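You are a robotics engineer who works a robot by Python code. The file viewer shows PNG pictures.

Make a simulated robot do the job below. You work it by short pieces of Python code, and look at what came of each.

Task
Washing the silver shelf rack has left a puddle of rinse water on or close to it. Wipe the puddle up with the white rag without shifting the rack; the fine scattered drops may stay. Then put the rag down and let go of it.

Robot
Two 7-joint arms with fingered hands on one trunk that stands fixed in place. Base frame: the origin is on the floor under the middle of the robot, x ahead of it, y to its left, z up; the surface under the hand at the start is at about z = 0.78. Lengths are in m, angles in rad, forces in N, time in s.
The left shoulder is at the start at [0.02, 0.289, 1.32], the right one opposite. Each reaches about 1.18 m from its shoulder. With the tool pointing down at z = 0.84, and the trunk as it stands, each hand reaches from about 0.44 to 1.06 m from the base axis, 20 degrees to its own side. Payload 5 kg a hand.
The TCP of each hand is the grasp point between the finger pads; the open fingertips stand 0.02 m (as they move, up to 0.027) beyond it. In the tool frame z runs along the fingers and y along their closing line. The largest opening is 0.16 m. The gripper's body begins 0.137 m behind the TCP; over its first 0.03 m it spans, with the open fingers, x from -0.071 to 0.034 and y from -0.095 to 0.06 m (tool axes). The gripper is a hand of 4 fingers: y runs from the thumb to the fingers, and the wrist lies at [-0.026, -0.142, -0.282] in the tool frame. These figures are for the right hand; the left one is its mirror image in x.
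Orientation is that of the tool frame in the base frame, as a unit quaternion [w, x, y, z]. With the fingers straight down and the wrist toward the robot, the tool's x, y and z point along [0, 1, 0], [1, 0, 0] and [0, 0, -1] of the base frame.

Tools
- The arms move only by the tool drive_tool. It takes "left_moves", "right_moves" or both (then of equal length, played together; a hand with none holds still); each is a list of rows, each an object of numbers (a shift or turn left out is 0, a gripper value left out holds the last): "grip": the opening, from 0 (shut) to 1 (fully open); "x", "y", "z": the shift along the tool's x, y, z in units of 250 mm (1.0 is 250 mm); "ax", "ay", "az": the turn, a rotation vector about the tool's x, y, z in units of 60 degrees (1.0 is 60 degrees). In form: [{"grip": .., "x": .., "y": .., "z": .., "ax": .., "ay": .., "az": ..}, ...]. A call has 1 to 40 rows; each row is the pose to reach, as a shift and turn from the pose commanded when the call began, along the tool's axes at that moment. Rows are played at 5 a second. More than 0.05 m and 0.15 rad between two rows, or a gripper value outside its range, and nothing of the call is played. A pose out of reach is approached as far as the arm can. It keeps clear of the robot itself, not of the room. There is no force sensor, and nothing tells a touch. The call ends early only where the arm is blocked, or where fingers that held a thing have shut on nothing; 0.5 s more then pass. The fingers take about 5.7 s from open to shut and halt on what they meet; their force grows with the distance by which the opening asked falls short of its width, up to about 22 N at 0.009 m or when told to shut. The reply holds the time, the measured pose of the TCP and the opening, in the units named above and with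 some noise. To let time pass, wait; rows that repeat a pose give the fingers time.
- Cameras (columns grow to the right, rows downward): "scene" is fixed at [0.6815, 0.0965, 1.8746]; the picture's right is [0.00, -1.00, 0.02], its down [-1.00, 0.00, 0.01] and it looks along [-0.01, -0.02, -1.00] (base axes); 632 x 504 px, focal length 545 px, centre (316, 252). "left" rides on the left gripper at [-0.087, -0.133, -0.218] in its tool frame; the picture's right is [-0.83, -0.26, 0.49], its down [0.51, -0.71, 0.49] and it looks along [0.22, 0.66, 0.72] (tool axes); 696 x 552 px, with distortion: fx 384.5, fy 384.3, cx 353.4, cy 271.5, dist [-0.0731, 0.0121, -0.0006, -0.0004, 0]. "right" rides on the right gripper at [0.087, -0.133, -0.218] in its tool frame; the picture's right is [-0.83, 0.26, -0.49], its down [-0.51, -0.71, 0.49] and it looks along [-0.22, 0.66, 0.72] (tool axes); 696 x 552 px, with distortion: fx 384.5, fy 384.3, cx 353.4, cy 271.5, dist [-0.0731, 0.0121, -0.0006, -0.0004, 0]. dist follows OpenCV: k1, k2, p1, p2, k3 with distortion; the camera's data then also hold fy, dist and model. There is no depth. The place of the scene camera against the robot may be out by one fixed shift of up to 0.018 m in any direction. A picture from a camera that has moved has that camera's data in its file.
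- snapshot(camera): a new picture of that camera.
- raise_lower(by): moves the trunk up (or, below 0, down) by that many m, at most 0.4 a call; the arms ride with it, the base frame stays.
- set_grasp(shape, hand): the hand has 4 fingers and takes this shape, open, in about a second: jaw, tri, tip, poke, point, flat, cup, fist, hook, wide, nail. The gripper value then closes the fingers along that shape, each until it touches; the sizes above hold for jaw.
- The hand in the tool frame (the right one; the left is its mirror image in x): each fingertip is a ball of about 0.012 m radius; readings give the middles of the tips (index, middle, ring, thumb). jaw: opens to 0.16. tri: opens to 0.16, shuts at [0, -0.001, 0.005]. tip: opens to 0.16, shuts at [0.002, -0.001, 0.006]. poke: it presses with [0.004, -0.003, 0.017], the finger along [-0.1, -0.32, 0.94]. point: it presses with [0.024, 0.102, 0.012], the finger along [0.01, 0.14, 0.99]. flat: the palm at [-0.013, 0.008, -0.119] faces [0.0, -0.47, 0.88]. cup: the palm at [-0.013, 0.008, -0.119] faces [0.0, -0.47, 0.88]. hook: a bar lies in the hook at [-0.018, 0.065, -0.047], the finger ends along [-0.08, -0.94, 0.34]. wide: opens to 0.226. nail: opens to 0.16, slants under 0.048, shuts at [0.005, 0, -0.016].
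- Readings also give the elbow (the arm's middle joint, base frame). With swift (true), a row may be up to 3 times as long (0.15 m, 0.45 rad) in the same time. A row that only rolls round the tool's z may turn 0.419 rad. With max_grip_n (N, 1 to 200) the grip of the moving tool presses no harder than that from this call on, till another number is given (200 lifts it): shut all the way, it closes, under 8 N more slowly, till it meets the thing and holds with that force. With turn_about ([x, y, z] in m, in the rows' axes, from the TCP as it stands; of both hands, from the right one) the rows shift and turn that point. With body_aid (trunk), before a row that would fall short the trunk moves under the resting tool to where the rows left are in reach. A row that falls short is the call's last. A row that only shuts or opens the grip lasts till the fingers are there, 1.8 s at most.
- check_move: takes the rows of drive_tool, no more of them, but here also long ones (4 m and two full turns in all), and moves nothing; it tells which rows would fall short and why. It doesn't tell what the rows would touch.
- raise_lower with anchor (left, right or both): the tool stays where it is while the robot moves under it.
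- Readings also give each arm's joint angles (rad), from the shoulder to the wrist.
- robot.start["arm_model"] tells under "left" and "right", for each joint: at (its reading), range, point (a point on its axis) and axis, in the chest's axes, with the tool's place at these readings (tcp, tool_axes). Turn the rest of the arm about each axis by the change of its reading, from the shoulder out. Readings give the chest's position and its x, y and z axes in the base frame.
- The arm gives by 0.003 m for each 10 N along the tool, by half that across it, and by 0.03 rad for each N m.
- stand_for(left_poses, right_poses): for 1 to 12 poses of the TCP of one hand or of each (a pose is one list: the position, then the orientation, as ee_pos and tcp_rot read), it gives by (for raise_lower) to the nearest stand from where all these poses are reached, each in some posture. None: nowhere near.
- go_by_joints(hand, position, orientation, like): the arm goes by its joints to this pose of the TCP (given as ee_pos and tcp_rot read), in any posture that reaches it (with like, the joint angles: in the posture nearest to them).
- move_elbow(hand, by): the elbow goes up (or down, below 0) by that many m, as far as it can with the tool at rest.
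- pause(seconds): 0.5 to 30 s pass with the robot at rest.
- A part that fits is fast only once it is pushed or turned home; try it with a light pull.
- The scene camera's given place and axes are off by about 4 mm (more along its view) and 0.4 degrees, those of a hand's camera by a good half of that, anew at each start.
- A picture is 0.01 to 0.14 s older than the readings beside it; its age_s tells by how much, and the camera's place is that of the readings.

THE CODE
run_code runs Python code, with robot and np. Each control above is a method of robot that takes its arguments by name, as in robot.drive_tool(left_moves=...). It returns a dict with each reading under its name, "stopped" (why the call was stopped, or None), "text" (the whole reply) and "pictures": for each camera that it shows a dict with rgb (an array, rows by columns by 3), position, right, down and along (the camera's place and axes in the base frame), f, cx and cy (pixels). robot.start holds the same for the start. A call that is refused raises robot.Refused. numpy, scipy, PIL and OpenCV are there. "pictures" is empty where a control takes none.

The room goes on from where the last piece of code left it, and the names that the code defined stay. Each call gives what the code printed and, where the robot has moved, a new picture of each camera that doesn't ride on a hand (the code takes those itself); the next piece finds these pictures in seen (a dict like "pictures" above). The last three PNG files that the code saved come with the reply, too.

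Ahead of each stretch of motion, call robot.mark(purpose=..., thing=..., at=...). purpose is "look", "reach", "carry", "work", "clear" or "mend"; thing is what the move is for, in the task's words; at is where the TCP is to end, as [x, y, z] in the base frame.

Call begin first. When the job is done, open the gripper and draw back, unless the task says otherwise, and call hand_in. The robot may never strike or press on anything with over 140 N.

Request:
begin()

```text
The code runs in /workdir/runs/start0.
time: 0.0
left_ee_pos: [0.7662, 0.3868, 1.1648]
left_tcp_rot: [0.0, 0.707, 0.707, -0.002]
left_opening: 0.1595
left_shape: jaw
left_fingertips: [[-0.011, 0.0915, 0.0052], [0.0188, 0.0921, 0.0054], [0.0481, 0.0933, 0.0005], [0.0006, -0.0932, 0.0034]]
left_joint angles: [2.621, 0.241, -0.049, 1.703, -0.185, -0.26, -0.061]
left_elbow: [0.2658, 0.3972, 1.6788]
right_ee_pos: [0.787, -0.2284, 1.1982]
right_tcp_rot: [0.0, 0.708, 0.707, -0.001]
right_opening: 0.1597
right_shape: jaw
right_fingertips: [[0.0106, 0.0914, 0.0057], [-0.0193, 0.0916, 0.0058], [-0.0477, 0.0931, 0.0003], [0.0003, -0.093, 0.0023]]
right_joint angles: [2.621, -0.073, 0.0, 1.651, 0.093, -0.319, -0.021]
right_elbow: [0.2715, -0.2562, 1.6883]
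trunk travel left (down, up): [-0.322, 0.368]
chest position: [0.0112, 0.0017, 1.3198]
chest axes: [[1.0, 0.0, -0.008], [0.0, 1.0, -0.0012], [0.008, 0.0012, 1.0]]
at 0 s; pictures: scene
```

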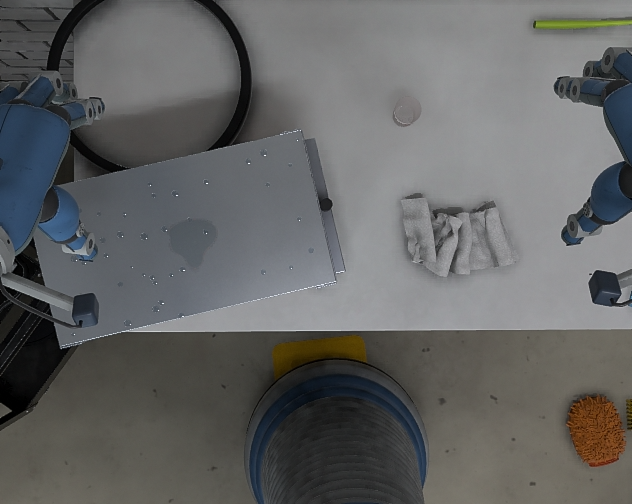

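```python
from PIL import Image
import cv2
print(robot.start.keys())
P={}
for c in ['scene','left','right']:
    r=robot.snapshot(camera=c)
    p=r['pictures'][c]; P[c]=p
    print(c,{k:v for k,v in p.items() if k!='rgb'})
    im=Image.fromarray(p['rgb'])
    im.resize((im.width*2,im.height*2),Image.LANCZOS).save(f'{c}0.png')
print(robot.start['arm_model'])
```

```text
dict_keys(['stopped', 'text', 'time', 'left_ee_pos', 'left_tcp_rot', 'left_opening', 'left_shape', 'left_fingertips', 'left_joint angles', 'left_elbow', 'right_ee_pos', 'right_tcp_rot', 'right_opening', 'right_shape', 'right_fingertips', 'right_joint angles', 'right_elbow', 'trunk travel left (down, up)', 'chest position', 'chest axes', 'pictures', 'arm_model'])
scene {'position': array([0.6815, 0.0965, 1.8746]), 'right': array([ 0.    , -0.9997,  0.0228]), 'down': array([-9.999e-01,  2.000e-04,  1.080e-02]), 'along': array([-0.0108, -0.0228, -0.9997]), 'f': 545.4, 'cx': 316.0, 'cy': 252.0, 'age_s': 0.087}
left {'position': array([0.6333, 0.299 , 1.3831]), 'right': array([-0.2575, -0.8359, -0.4847]), 'down': array([-0.7109,  0.5036, -0.4911]), 'along': array([ 0.6545,  0.2181, -0.7239]), 'f': 384.5, 'cx': 353.4, 'cy': 271.5, 'fy': 384.3, 'dist': array([-0.0731,  0.0121, -0.0006, -0.0004,  0.    ]), 'model': 'radial', 'age_s': 0.092}
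right {'position': array([ 0.6533, -0.1401,  1.4146]), 'right': array([ 0.26  , -0.8331,  0.4882]), 'down': array([-0.7097, -0.5078, -0.4884]), 'along': array([ 0.6547, -0.2194, -0.7232]), 'f': 384.5, 'cx': 353.4, 'cy': 271.5, 'fy': 384.3, 'dist': array([-0.0731,  0.0121, -0.0006, -0.0004,  0.    ]), 'model': 'radial', 'age_s': 0.071}
{'left': {'at': [2.62201, 0.24051, -0.04904, 1.70274, -0.185, -0.25918, -0.06178], 'range': [[-1.15192, 2.96706], [-0.40143, 2.56563], [-2.56563, 2.56563], [0.03491, 2.51327], [-2.86234, 2.86234], [-2.00713, 2.00713], [-3.00197, 3.00197]], 'point': [[0.0094, 0.2067, 0.0013], [0.0094, 0.2875, 0.0014], [0.0732, 0.3193, 0.115], [0.252, 0.3952, 0.3629], [0.3773, 0.4058, 0.3097], [0.6005, 0.4105, 0.1395], [0.6342, 0.4105, 0.0961]], 'axis': [[0.0, -1.0, -0.0012], [-0.872, -0.0006, 0.4895], [-0.4754, -0.2372, -0.8472], [-0.1592, 0.9703, -0.1823], [-0.7951, -0.0166, 0.6062], [0.0489, -0.9981, 0.0367], [-0.6137, -0.001, 0.7896]], 'slides': [False, False, False, False, False, False, False], 'tcp': [0.7471, 0.3844, -0.1403], 'tool_axes': [[-0.0001, 1.0, 0.0012], [0.9999, 0.0, 0.0149], [0.0149, 0.0012, -0.9999]]}, 'right': {'at': [2.62166, -0.0733, -0.00035, 1.65056, 0.09268, -0.31887, -0.02077], 'range': [[-1.15192, 2.96706], [-0.40143, 2.56563], [-2.56563, 2.56563], [0.03491, 2.51327], [-2.86234, 2.86234], [-2.00713, 2.00713], [-3.00197, 3.00197]], 'point': [[0.0094, -0.2098, 0.0008], [0.0094, -0.2906, 0.0007], [0.0749, -0.2809, 0.1173], [0.258, -0.2583, 0.3726], [0.387, -0.2566, 0.3276], [0.62, -0.2581, 0.1711], [0.6537, -0.2581, 0.1277]], 'axis': [[0.0, -1.0, -0.0012], [0.8718, 0.0006, -0.4898], [0.4885, 0.0722, 0.8696], [-0.0355, 0.9974, -0.0629], [0.8301, -0.0056, -0.5576], [-0.0162, -0.9998, -0.0141], [0.6136, 0.0012, -0.7896]], 'slides': [False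, False, False, False, False, False, False], 'tcp': [0.7666, -0.2313, -0.1087], 'tool_axes': [[-0.0002, 1.0, 0.0014], [0.9999, 0.0001, 0.0149], [0.0149, 0.0014, -0.9999]]}}
at 0 s; pictures: scene0.png, left0.png, right0.png
```

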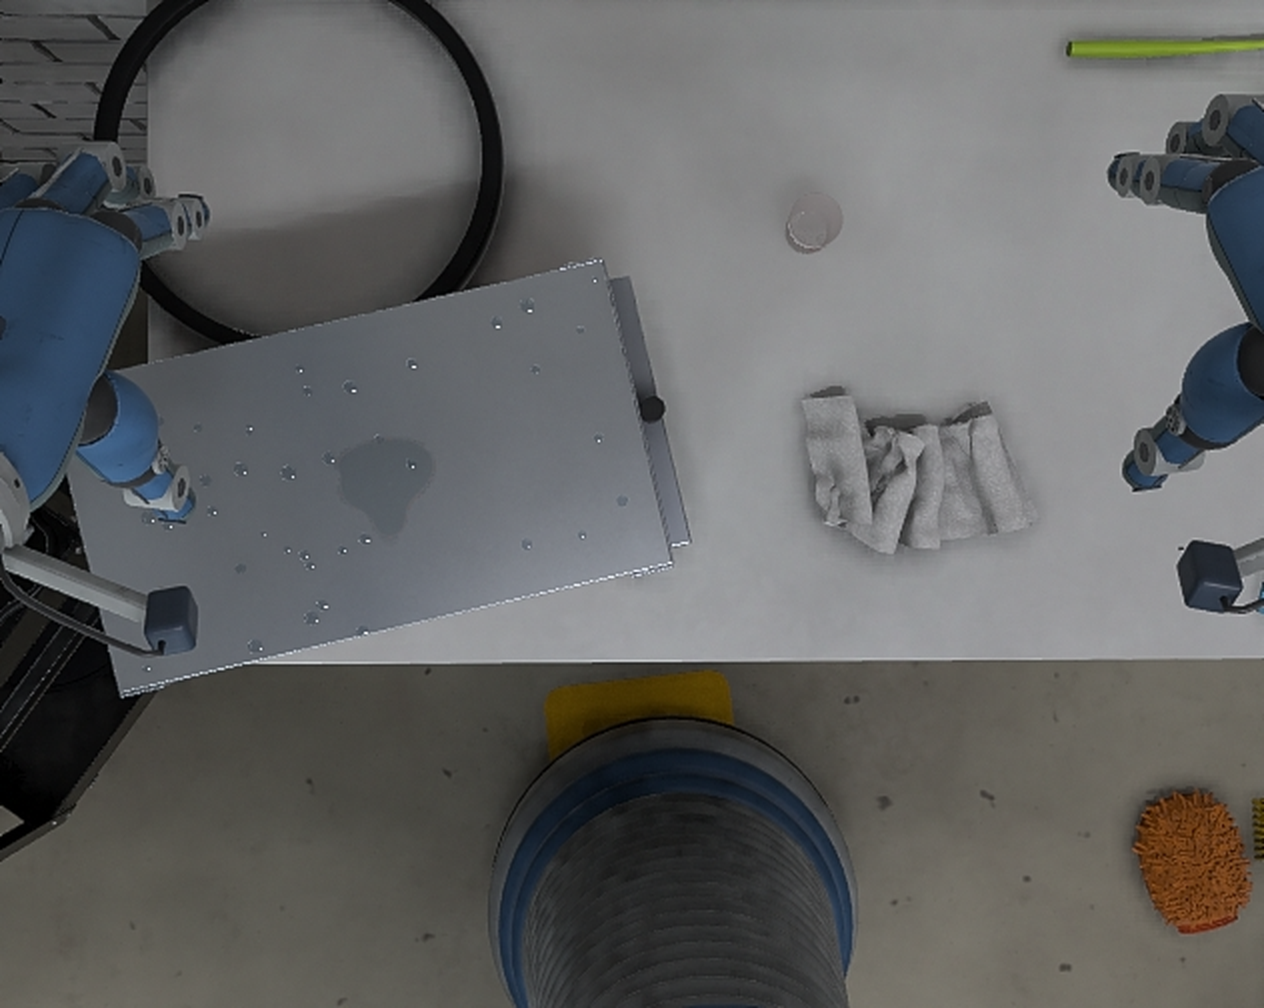

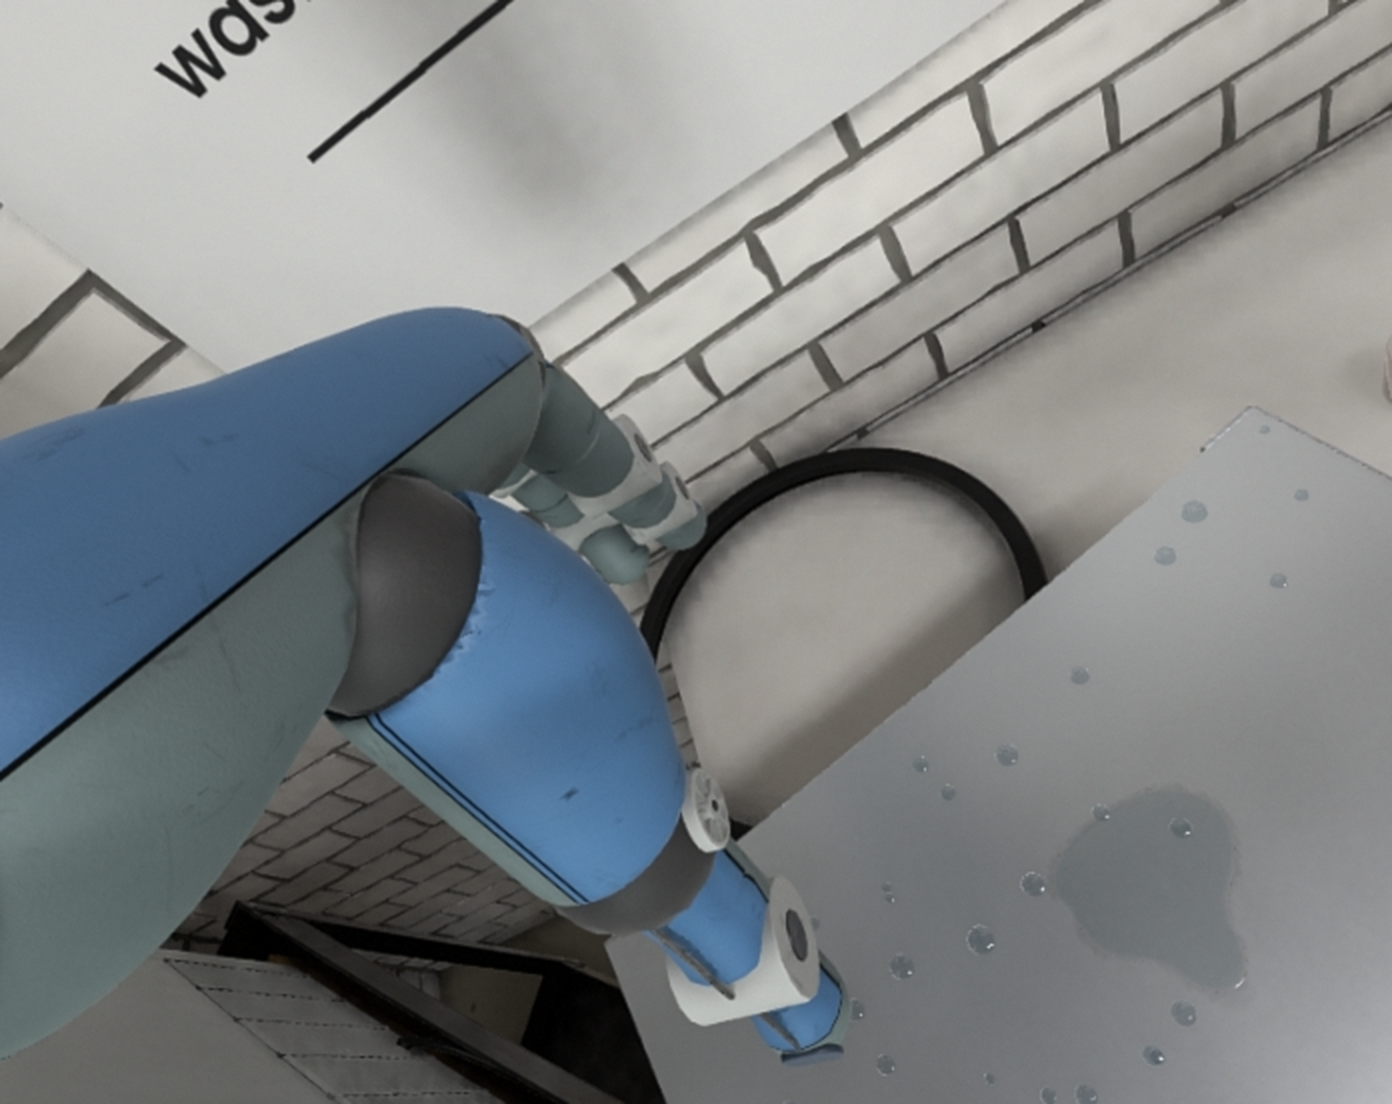

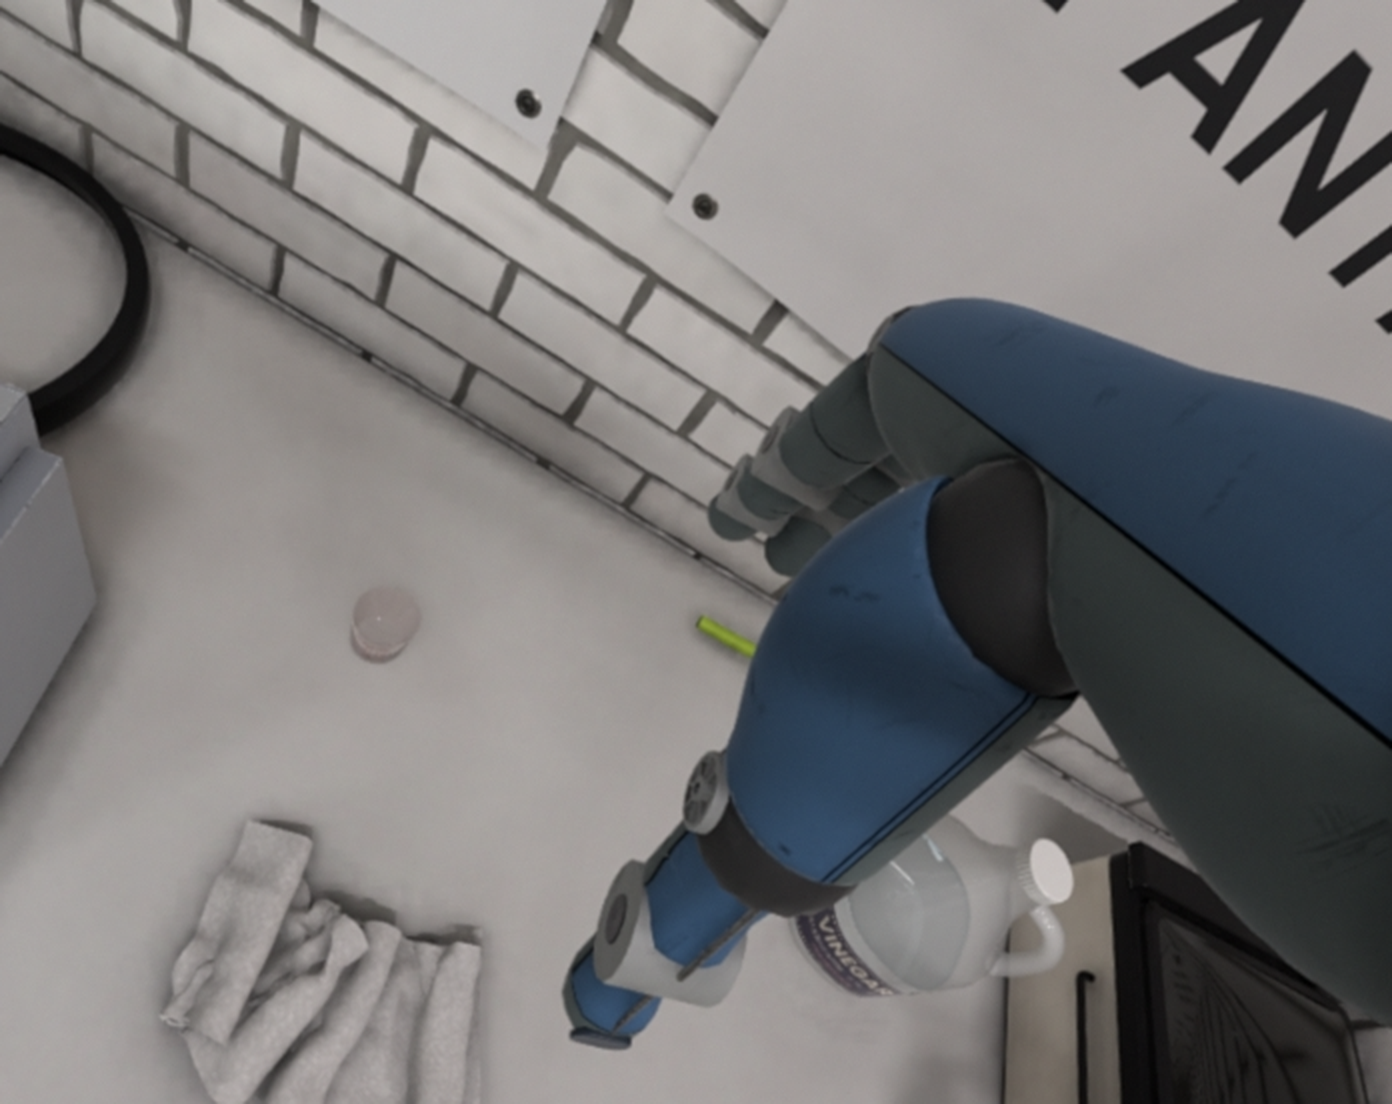

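```python
def ray(p,u,v):
    if 'dist' in p:
        K=np.array([[p['f'],0,p['cx']],[0,p['fy'],p['cy']],[0,0,1]])
        x,y=cv2.undistortPoints(np.array([[[u,v]]],float),K,np.array(p['dist'],float))[0,0]
    else:
        x=(u-p['cx'])/p['f']; y=(v-p['cy'])/p['f']
    d=np.array(p['right'])*x+np.array(p['down'])*y+np.array(p['along'])
    return np.array(p['position']),d/np.linalg.norm(d)
def tri(rays):
    A=np.zeros((3,3));b=np.zeros(3)
    for o,d in rays:
        M=np.eye(3)-np.outer(d,d);A+=M;b+=M@o
    X=np.linalg.solve(A,b)
    return X,[np.linalg.norm((np.eye(3)-np.outer(d,d))@(X-o)) for o,d in rays]
def onz(p,u,v,z):
    o,d=ray(p,u,v); return o+d*(z-o[2])/d[2]
def proj(p,X):
    X=np.atleast_2d(X)-np.array(p['position'])
    c=np.stack([X@np.array(p['right']),X@np.array(p['down']),X@np.array(p['along'])],1)
    K=np.array([[p['f'],0,p['cx']],[0,p.get('fy',p['f']),p['cy']],[0,0,1]])
    uv,_=cv2.projectPoints(c,np.zeros(3),np.zeros(3),K,np.array(p.get('dist',np.zeros(5)),float))
    return uv[:,0]
S=[(529,306),(497,323),(580,329),(536,369),(412,364),(350,386),(300,369),(307,390),(412,465),(378,439),(331,459),(289,472),(240,469),(366,539),(343,550),(595,280),(603,261)]
L=[(1194,511),(1164,555),(1301,495),(1278,580),(1079,675),(1007,755),(921,764),(948,792),(1181,827),(1101,812),(1033,883),(981,938),(902,966),(1184,1013),(1154,1055),(1264,429),(1252,406)]
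np.set_printoptions(precision=4,suppress=True)
h=lambda a:((a[0]+.5)/2-.5,(a[1]+.5)/2-.5)
for s,l in zip(S,L):
    X,e=tri([ray(P['scene'],*h(s)),ray(P['left'],*h(l))]);print(s,X,np.array(e))
print('right')
for s,l in [((804,398),(248,822)),((850,395),(311,839)),((922,446),(367,946)),((988,402),(481,930)),((892,552),(226,1108)),((826,523),(165,1019)),((1069,49),(701,624)),((603,261),(25,390)),((629,277),(58,456))]:
    X,e=tri([ray(P['scene'],*h(s)),ray(P['right'],*h(l))]);print(s,X,np.array(e))
def crop(p,box,k,name,stretch=False):
    a=p['rgb'][box[1]:box[3],box[0]:box[2]].astype(float)
    if stretch:
        lo,hi=np.percentile(a,[1,99.5]); a=np.clip((a-lo)/(hi-lo)*255,0,255)
    im=Image.fromarray(a.astype(np.uint8)); im.resize((im.width*k,im.height*k),Image.BICUBIC).save(name)
crop(P['scene'],(380,170,540,300),8,'a.png',True)
crop(P['right'],(60,390,280,552),6,'b.png',True)
crop(P['scene'],(20,110,360,360),4,'c.png',True)
```

```text
(529, 306) [0.8346 0.1614 0.984 ] [0.0016 0.0016]
(497, 323) [0.8209 0.1876 0.9837] [0.0018 0.0018]
(580, 329) [0.8147 0.1189 0.9849] [0. 0.]
(536, 369) [0.7827 0.155  0.9827] [0.0004 0.0004]
(412, 364) [0.7876 0.2572 0.9789] [0.0014 0.0014]
(350, 386) [0.7699 0.3089 0.973 ] [0.0012 0.0012]
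(300, 369) [0.7835 0.3492 0.9785] [0.0023 0.0023]
(307, 390) [0.7666 0.3445 0.9718] [0.0013 0.0013]
(412, 465) [0.7049 0.2573 0.9755] [0.0007 0.0007]
(378, 439) [0.7255 0.2844 0.977 ] [0.0001 0.0001]
(331, 459) [0.7111 0.3276 0.963 ] [0.0021 0.0021]
(289, 472) [0.6997 0.3631 0.9584] [0.0013 0.0013]
(240, 469) [0.7022 0.4048 0.9576] [0.002 0.002]
(366, 539) [0.6421 0.2978 0.9603] [0.0008 0.0008]
(343, 550) [0.6326 0.3175 0.9575] [0.0011 0.0011]
(595, 280) [0.8548 0.1073 0.9879] [0.0011 0.0011]
(603, 261) [0.871  0.1012 0.9864] [0.0016 0.0016]
right
(804, 398) [ 0.7681 -0.0907  0.8278] [0.0048 0.0048]
(850, 395) [ 0.7705 -0.1312  0.846 ] [0.0038 0.0038]
(922, 446) [ 0.7222 -0.1912  0.8783] [0.0024 0.0024]
(988, 402) [ 0.7626 -0.2582  0.8541] [0.0053 0.0053]
(892, 552) [ 0.6262 -0.1628  0.886 ] [0.0012 0.0012]
(826, 523) [ 0.6512 -0.1113  0.8403] [0.0014 0.0014]
(1069, 49) [ 1.1253 -0.3614  0.7833] [0.0056 0.0056]
(603, 261) [0.8587 0.1014 1.0246] [0.0031 0.0031]
(629, 277) [0.8516 0.081  0.9944] [0.004 0.004]
at 0 s; pictures: a.png, b.png, c.png
```

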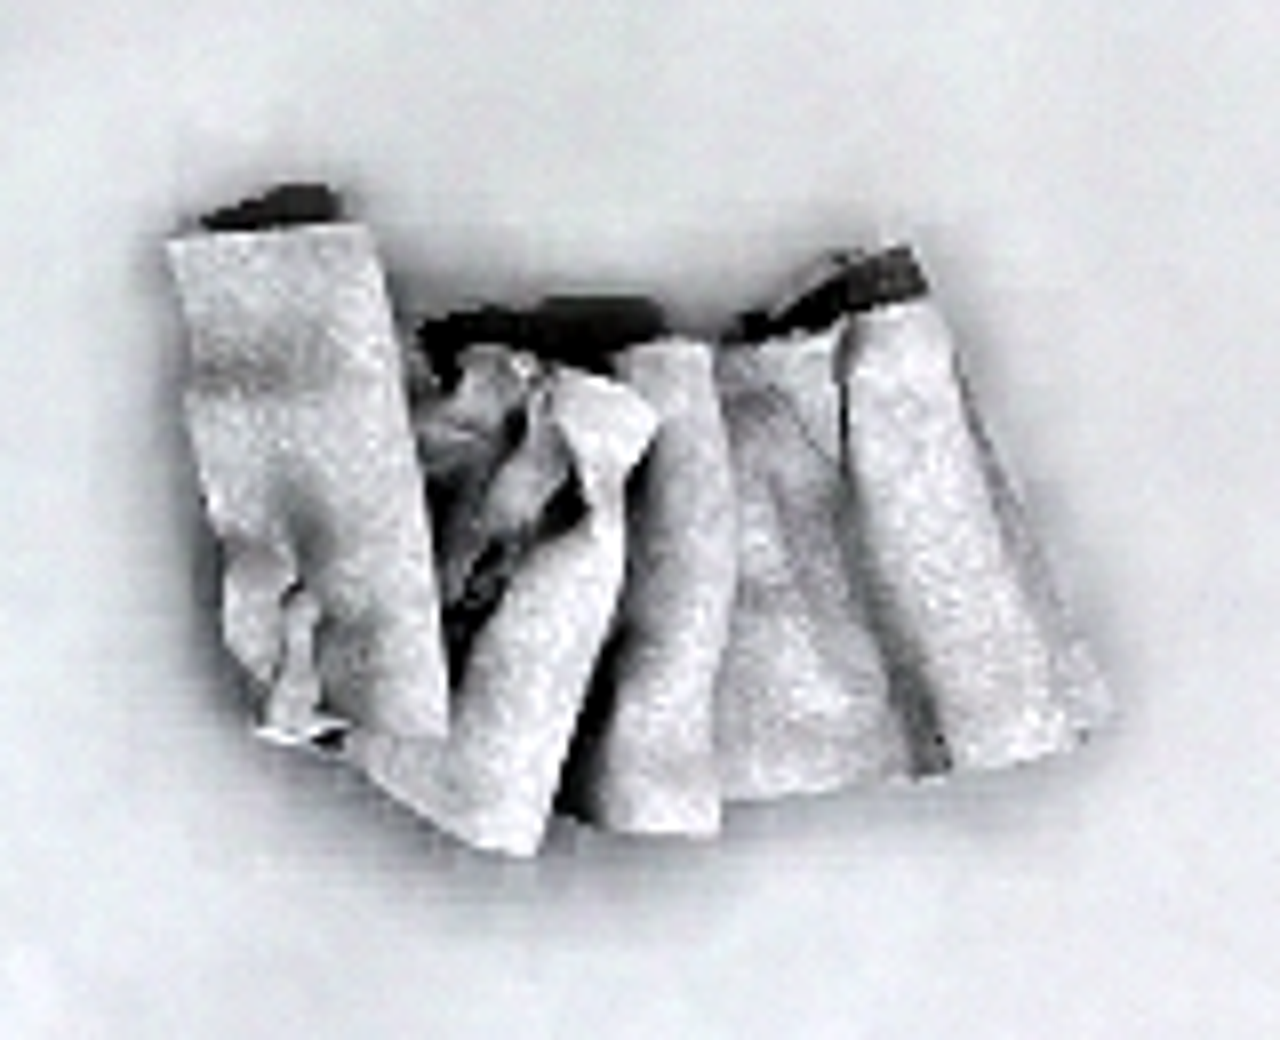

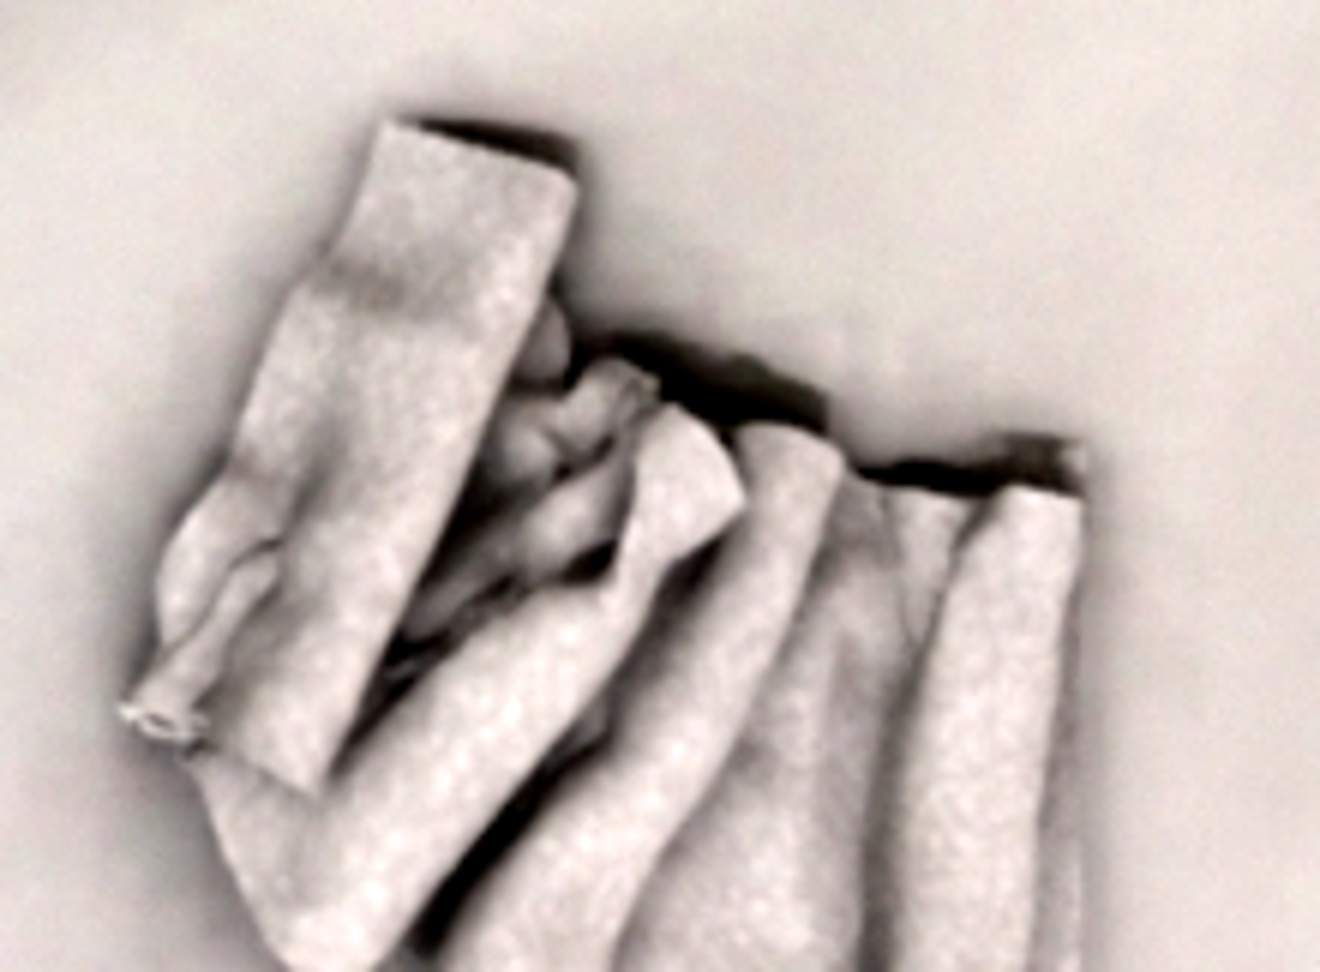

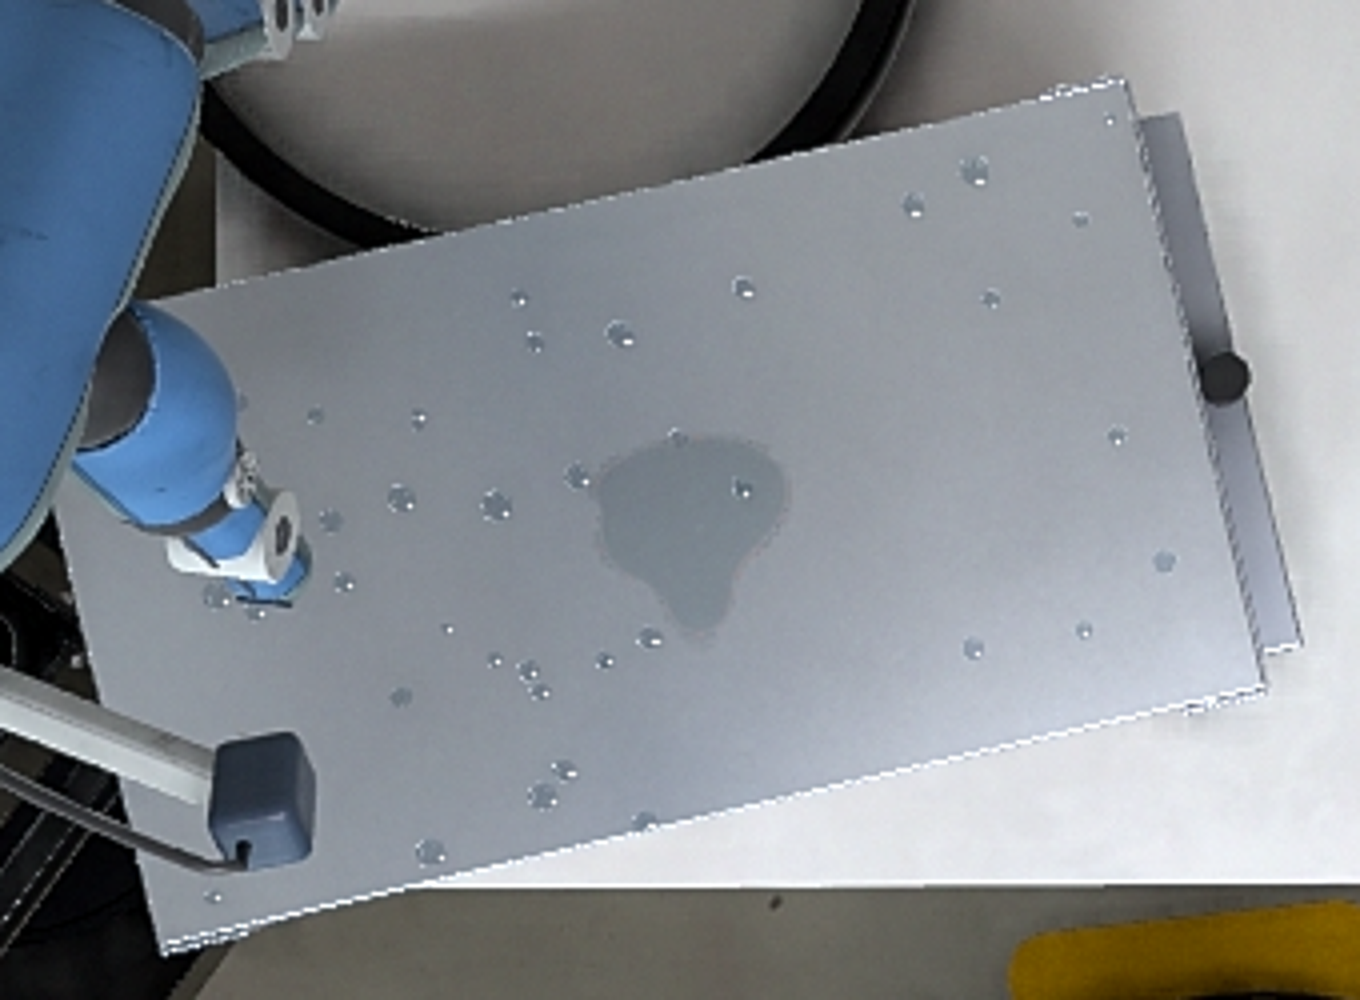

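```python
from scipy.spatial.transform import Rotation as Rot
def Rq(q): return Rot.from_quat([q[1],q[2],q[3],q[0]]).as_matrix()
st=robot.start
img=cv2.resize(P['scene']['rgb'],None,fx=6,fy=6,interpolation=cv2.INTER_CUBIC)
for s in ['left','right']:
    R=Rq(st[s+'_tcp_rot']);t=np.array(st[s+'_ee_pos'])
    X=np.array(st[s+'_fingertips'])@R.T+t
    X=np.vstack([X,P[s]['position']])
    uv=proj(P['scene'],X);print(s,uv)
    for (u,v),x in zip(uv,X):
        cv2.circle(img,(int((u+.5)*6),int((v+.5)*6)),int(0.012*545/(1.8746-x[2])*6),(255,0,0),1)
Image.fromarray(np.hstack([img[40*6:340*6,0:130*6],img[40*6:340*6,530*6:]])).save('a.png')
crop(P['right'],(0,150,120,400),5,'b.png',True)
crop(P['left'],(500,150,696,320),6,'c.png',True)
```

```text
left [[ 87.9534 110.132 ]
 [ 64.8167 109.5912]
 [ 40.1281 107.5755]
 [ 78.8525 252.6695]
 [ 76.8604 300.05  ]]
right [[553.1753  89.8139]
 [576.6219  89.8577]
 [601.2644  87.5644]
 [561.7245 236.1784]
 [580.8047 279.1573]]
at 0 s; pictures: a.png, b.png, c.png
```

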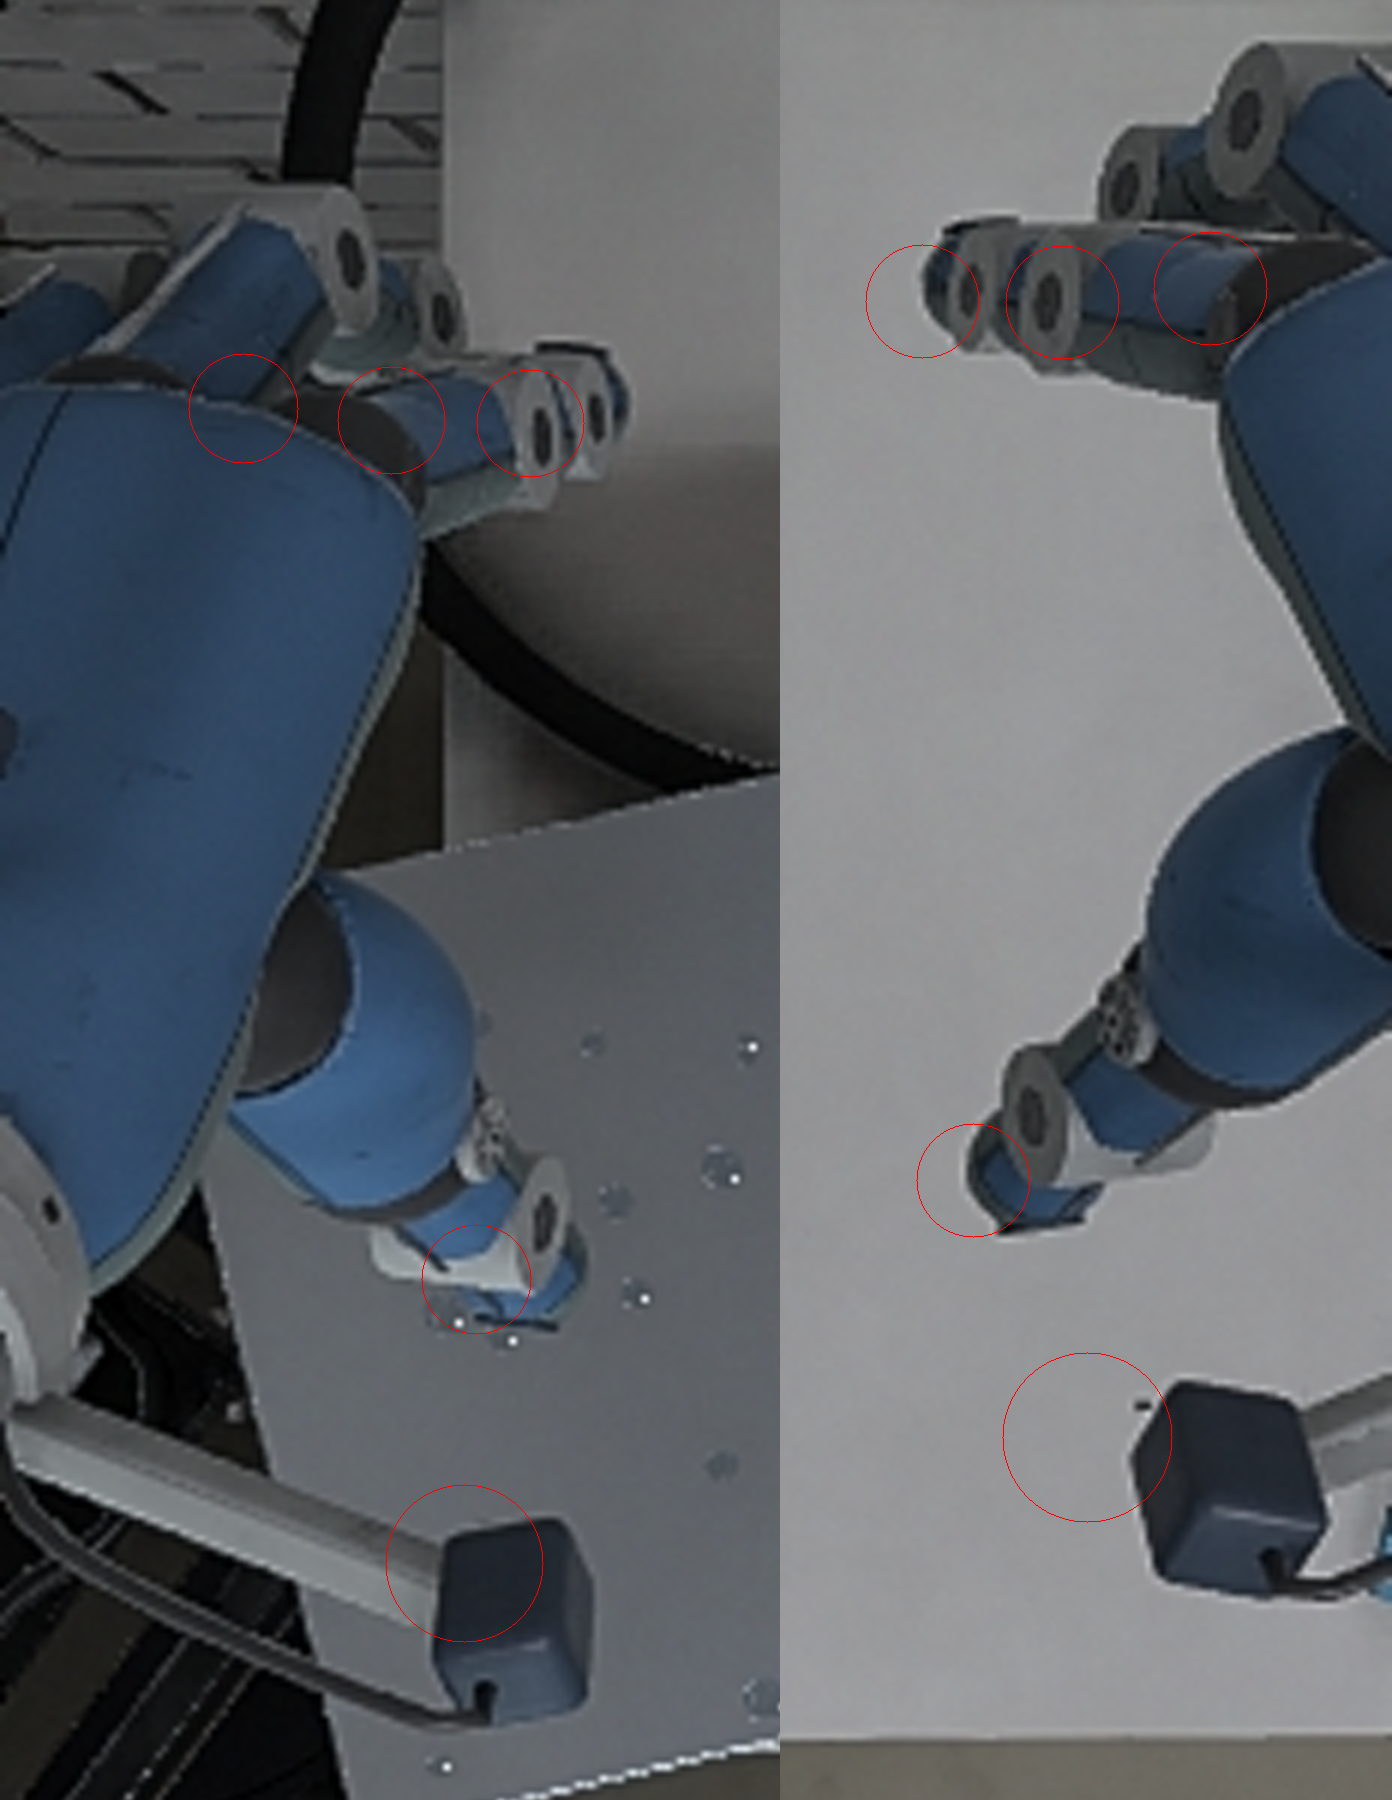

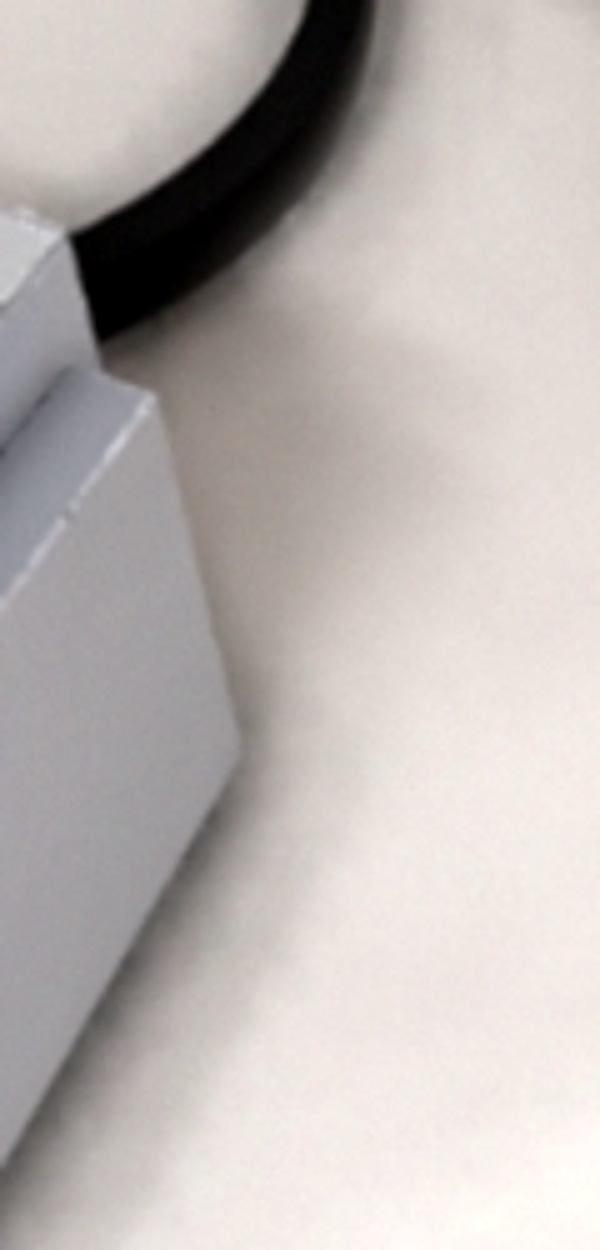

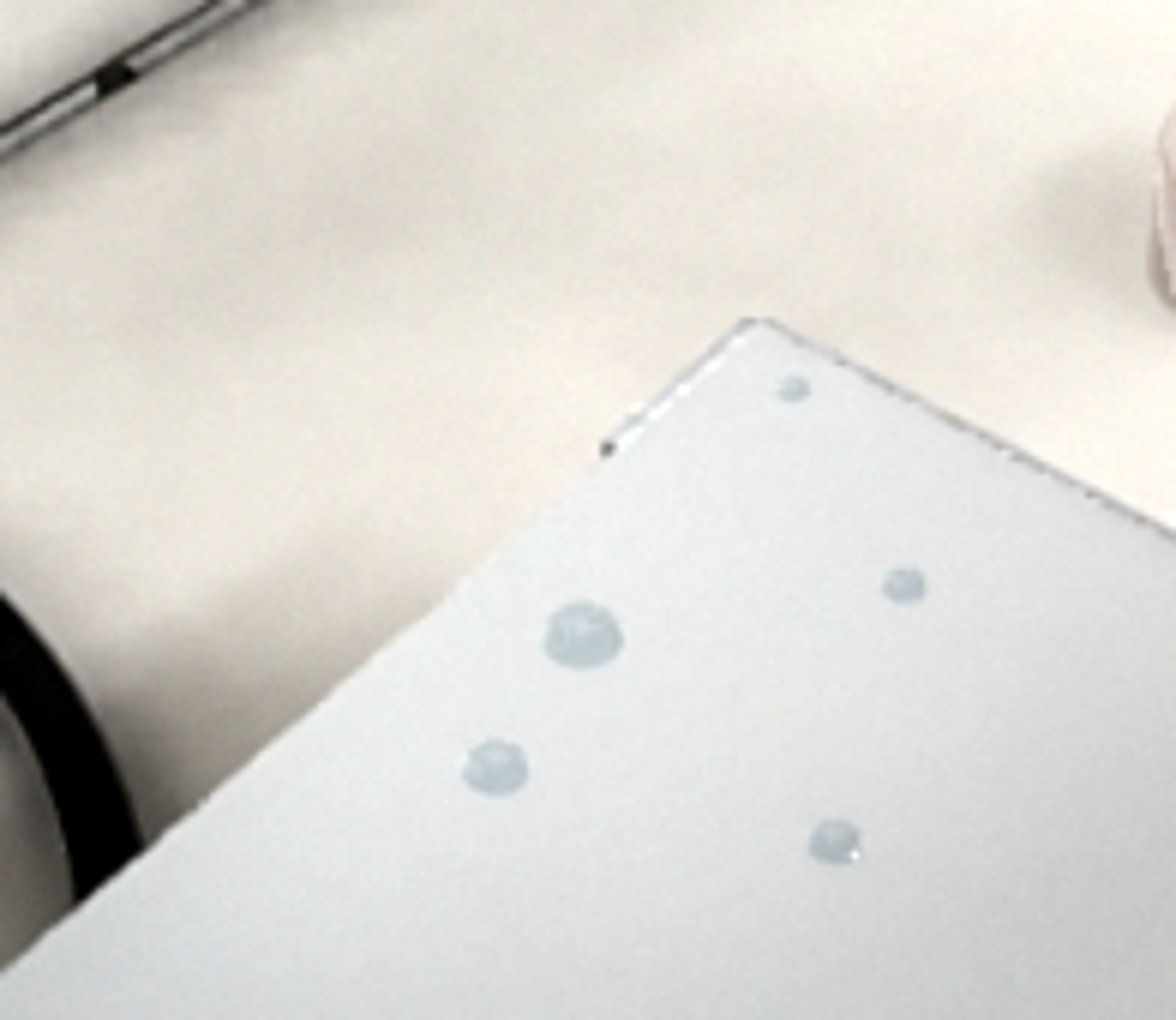

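```python
from scipy.optimize import least_squares
def uc(box,k,pt): return (box[0]+(pt[0]+.5)/k-.5, box[1]+(pt[1]+.5)/k-.5)
cS=lambda pt:uc((20,110),4,pt)
obs=[] # (name,cam,uv,sigma)
S4=[(974,170),(913,205),(1080,219),(991,298),(743,288),(620,333),(519,298),(534,342),(742,488),(677,437),(578,476),(496,505),(400,498),(650,638),(605,660),(1109,120),(1127,79),(495,660),(528,670),(448,628),(343,581),(418,418)]
L2=L+[(1048,1096),(1086,1096),(989,1078),(885,1064),(887,892)]
for i,(s,l) in enumerate(zip(S4,L2)):
    obs+= [(f'top{i}','scene',cS(s),.5),(f'top{i}','left',h(l),.6)]
obs+=[('top16','right',uc((0,150),5,(66,233)),1.0)]
obs+=[('bar','scene',cS((1180,113)),.7),('bar','right',uc((0,150),5,(156,395)),.7)]
rs=lambda pt:uc((380,170),8,pt); rr=lambda pt:uc((60,390),6,pt)
for i,(s,r) in enumerate([((167,242),(382,120)),((368,224),(577,180)),((660,420),(746,500)),((447,738),(318,795)),((258,735),(121,711)),((710,343),(842,455)),((930,300),(1081,497)),((910,247),(1085,440)),((562,366),(675,403)),((300,590),(272,550)),((590,520),(612,565))]):
    obs+=[(f'rag{i}','scene',rs(s),.8),(f'rag{i}','right',rr(r),.8)]
obs+=[('green','scene',h((1069,49)),.7),('green','right',h((701,624)),.7)]
fixed={}
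for s,pts in [('left',[(577,408),(533,1268)]),('right',[(978-780+530*6,288),(1023-780+530*6,1170)])]:
    R=Rq(st[s+'_tcp_rot']);t=np.array(st[s+'_ee_pos'])
    X=np.array(st[s+'_fingertips'])@R.T+t
    for j,pt in zip([0,3],pts):
        fixed[f'{s}tip{j}']=X[j]; obs.append((f'{s}tip{j}','scene',uc((0,40),6,pt),1.5))
def adj(p,d):
    # d in camera axes: shift(3), rot(3)
    A=np.stack([p['right'],p['down'],p['along']],1)
    A2=A@Rot.from_rotvec(d[3:]).as_matrix()
    q=dict(p);q['position']=np.array(p['position'])+A@d[:3];q['right'],q['down'],q['along']=A2.T
    return q
def BA(obs,P,verbose=True):
    names=sorted({o[0] for o in obs if o[0] not in fixed})
    X0=[tri([ray(P[o[1]],*o[2]) for o in obs if o[0]==n])[0] for n in names]
    idx={n:i for i,n in enumerate(names)}
    ci=lambda c:0 if c.startswith('scene') else 1 if c.startswith('left') else 2
    sig=np.array([[.011,.011,.012,.005,.005,.005],[.002,.002,.003,.003,.003,.003],[.002,.002,.003,.003,.003,.003]])
    cams=sorted({o[1] for o in obs})
    def f(x):
        D=x[:18].reshape(3,6);zt=x[18];X=x[19:].reshape(-1,3)
        r=[(D/sig).ravel()]
        for c in cams:
            oo=[o for o in obs if o[1]==c]
            pts=np.array([fixed[o[0]] if o[0] in fixed else X[idx[o[0]]] for o in oo])
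            r.append(((proj(adj(P[c],D[ci(c)]),pts)-np.array([o[2] for o in oo]))/np.array([o[3] for o in oo])[:,None]).ravel())
        r.append(np.array([(X[idx[n]][2]-zt)/.001 for n in names if n.startswith('top')]))
        return np.concatenate(r)
    s=least_squares(f,np.r_[np.zeros(18),1.0,np.ravel(X0)],loss='soft_l1')
    cov=np.linalg.inv(s.jac.T@s.jac);sd=np.sqrt(np.diag(cov))
    D=s.x[:18].reshape(3,6);X={n:s.x[19+3*i:22+3*i] for n,i in idx.items()}
    if verbose:
        print('rms',np.sqrt(np.mean(s.fun**2)),'max',np.abs(s.fun).max());print(D);print('ztop',s.x[18],sd[18])
        for n in names:
            if not n.startswith('top') or n=='top16': print(n,X[n],sd[21+3*idx[n]])
    return D,s.x[18],X
D,zt,X=BA(obs,P)
Sc=adj(P['scene'],D[0])
for n,pt in dict(c1=(1127,79),c2=(1266,690),c3=(163,953),knob=(1224,378),pL=(595,500),pR=(790,490),pT=(700,437),pB=(697,637)).items(): print(n,onz(Sc,*cS(pt),zt))
for pt in [(167,242),(258,735),(530,855),(1110,720),(910,247),(620,550)]: print(pt,onz(Sc,*rs(pt),0.8))
print('cup',onz(Sc,406,112,0.8),'edge',onz(Sc,400,330,0.78))
```

```text
rms 0.34186424264700305 max 1.4760623344733403
[[-0.0105  0.0016  0.0012 -0.0012 -0.0003 -0.0009]
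 [-0.0024 -0.0003  0.0003  0.001  -0.0011  0.0001]
 [ 0.0005  0.0006 -0.     -0.0007  0.0001 -0.0007]]
ztop 1.0047920414717035 0.003579446115093398
bar [0.8564 0.0893 0.9747] 0.0045074312601936966
green [ 1.128  -0.3595  0.7741] 0.009146664603007192
rag0 [ 0.771  -0.0855  0.7901] 0.009281177716760331
rag1 [ 0.7734 -0.131   0.8105] 0.009744345521313785
rag10 [ 0.7026 -0.1769  0.8449] 0.011440977383724816
rag2 [ 0.725  -0.1964  0.8337] 0.011630827475641205
rag3 [ 0.6486 -0.1489  0.8193] 0.010723969288435555
rag4 [ 0.6489 -0.107   0.7981] 0.009918698476384958
rag5 [ 0.7434 -0.2129  0.8173] 0.01302971027028183
rag6 [ 0.7551 -0.2673  0.8174] 0.014363702485818081
rag7 [ 0.7681 -0.2643  0.811 ] 0.014074519230502533
rag8 [ 0.7374 -0.1737  0.8292] 0.010966792716146246
rag9 [ 0.6843 -0.1161  0.8042] 0.009994563521162687
top16 [0.8642 0.112  1.0043] 0.003543752861642925
c1 [0.8641 0.1108 1.0048]
c2 [0.6214 0.0553 1.0048]
c3 [0.5178 0.4911 1.0048]
knob [0.7456 0.0722 1.0048]
pL [0.6968 0.3211 1.0048]
pR [0.7008 0.2443 1.0048]
pT [0.7218 0.2797 1.0048]
pB [0.6426 0.281  1.0048]
(167, 242) [ 0.77   -0.0837  0.8   ]
(258, 735) [ 0.6484 -0.1066  0.8   ]
(530, 855) [ 0.6187 -0.1743  0.8   ]
(1110, 720) [ 0.6522 -0.3189  0.8   ]
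(910, 247) [ 0.7693 -0.2683  0.8   ]
(620, 550) [ 0.6942 -0.1964  0.8   ]
cup [ 0.9428 -0.0942  0.8   ] edge [ 0.5096 -0.0871  0.78  ]
at 0 s; pictures: none, as the robot has not moved
```

```python
R0=np.array([[0,1,0],[1,0,0],[0,0,-1.]]).T
def Ry(deg): return Rot.from_euler('z',deg,degrees=True).as_matrix()@R0
cmd={s:(np.array(st[s+'_ee_pos']),Rq(st[s+'_tcp_rot'])) for s in ['left','right']}
def rows(side,poses,grips=None):
    p0,Rr=cmd[side];out=[]
    for i,(p,R) in enumerate(poses):
        d=Rr.T@(np.array(p)-p0)/.25; a=Rot.from_matrix(Rr.T@R).as_rotvec()/np.radians(60)
        r=dict(zip(['x','y','z','ax','ay','az'],map(float,np.r_[d,a])))
        if grips is not None: r['grip']=float(grips[i] if np.ndim(grips) else grips)
        out.append(r)
    return out
def ease(n):
    t=np.arange(1,n+1)/n; return t*t*(3-2*t)
def slerp(Ra,Rb,s): return Ra@Rot.from_rotvec(s*Rot.from_matrix(Ra.T@Rb).as_rotvec()).as_matrix()
def line(side,p,R,n):
    p0,Ra=cmd[side]; return [(p0+(np.array(p)-p0)*s,slerp(Ra,R,s)) for s in ease(n)]
def show(r,sides=('right',)):
    print('t',r['time'],'stopped',r['stopped'])
    for s in sides: print(s,r[s+'_ee_pos'],r[s+'_tcp_rot'],'open',r[s+'_opening'],'\n tips',r[s+'_fingertips'],'\n q',r[s+'_joint angles'],'elbow',r[s+'_elbow'],'\n err',np.array(r[s+'_ee_pos'])-cmd[s][0])
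def drive(right=None,left=None,rg=None,lg=None,**kw):
    a={}
    if right is not None: a['right_moves']=rows('right',right,rg)
    if left is not None: a['left_moves']=rows('left',left,lg)
    r=robot.drive_tool(**a,**kw)
    for s,pp in [('right',right),('left',left)]:
        if pp is not None: cmd[s]=(np.array(pp[-1][0],float),pp[-1][1])
    if r['stopped']: print(r['text'])
    show(r,[s for s,pp in [('right',right),('left',left)] if pp is not None])
    return r
def snap(c,name,save=None,k=2):
    p=robot.snapshot(camera=c)['pictures'][c];P[name]=p
    if save:
        im=Image.fromarray(p['rgb']);im.resize((im.width*k,im.height*k),Image.LANCZOS).save(save)
    return p
for yaw in [70,85]:
    pp=[((0.688,-0.195,0.93),Ry(yaw)),((0.688,-0.195,0.81),Ry(yaw)),((0.688,-0.195,1.2),Ry(yaw)),((0.688,0.2,1.2),Ry(yaw)),((0.688,0.2,1.03),Ry(yaw)),((0.72,0.38,1.03),Ry(yaw)),((0.62,0.38,1.03),Ry(yaw))]
    print(robot.check_move(right_moves=rows('right',pp),left_moves=rows('left',[((0.77,0.60,1.19),Ry(-50))]*len(pp)))['text'])
```

```text
right hand would fall short: row 6 (row 6: joint 2 at its end (1 is at the shoulder); short by 0.007 m and 0.0 rad; another posture of the arm reaches the last pose; with body_aid the robot looks for a place from which the rows are in reach)
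left fingertips at the last pose, as now bent (base frame): [[0.818, 0.522, 1.188], [0.842, 0.541, 1.187], [0.865, 0.559, 1.193], [0.708, 0.67, 1.19]]
right fingertips at the last pose, as now bent (base frame): [[0.637, 0.468, 1.027], [0.666, 0.459, 1.026], [0.693, 0.45, 1.032], [0.585, 0.291, 1.028]]
right hand would fall short: row 6, 7 (row 6: joint 2 at its end (1 is at the shoulder); short by 0.041 m and 0.0 rad; another posture of the arm reaches the last pose; with body_aid the robot looks for a place from which the rows are in reach)
left fingertips at the last pose, as now bent (base frame): [[0.818, 0.522, 1.188], [0.842, 0.541, 1.187], [0.865, 0.559, 1.193], [0.708, 0.67, 1.19]]
right fingertips at the last pose, as now bent (base frame): [[0.613, 0.47, 1.027], [0.643, 0.469, 1.026], [0.672, 0.467, 1.032], [0.609, 0.286, 1.028]]
at 0 s; pictures: scene
```

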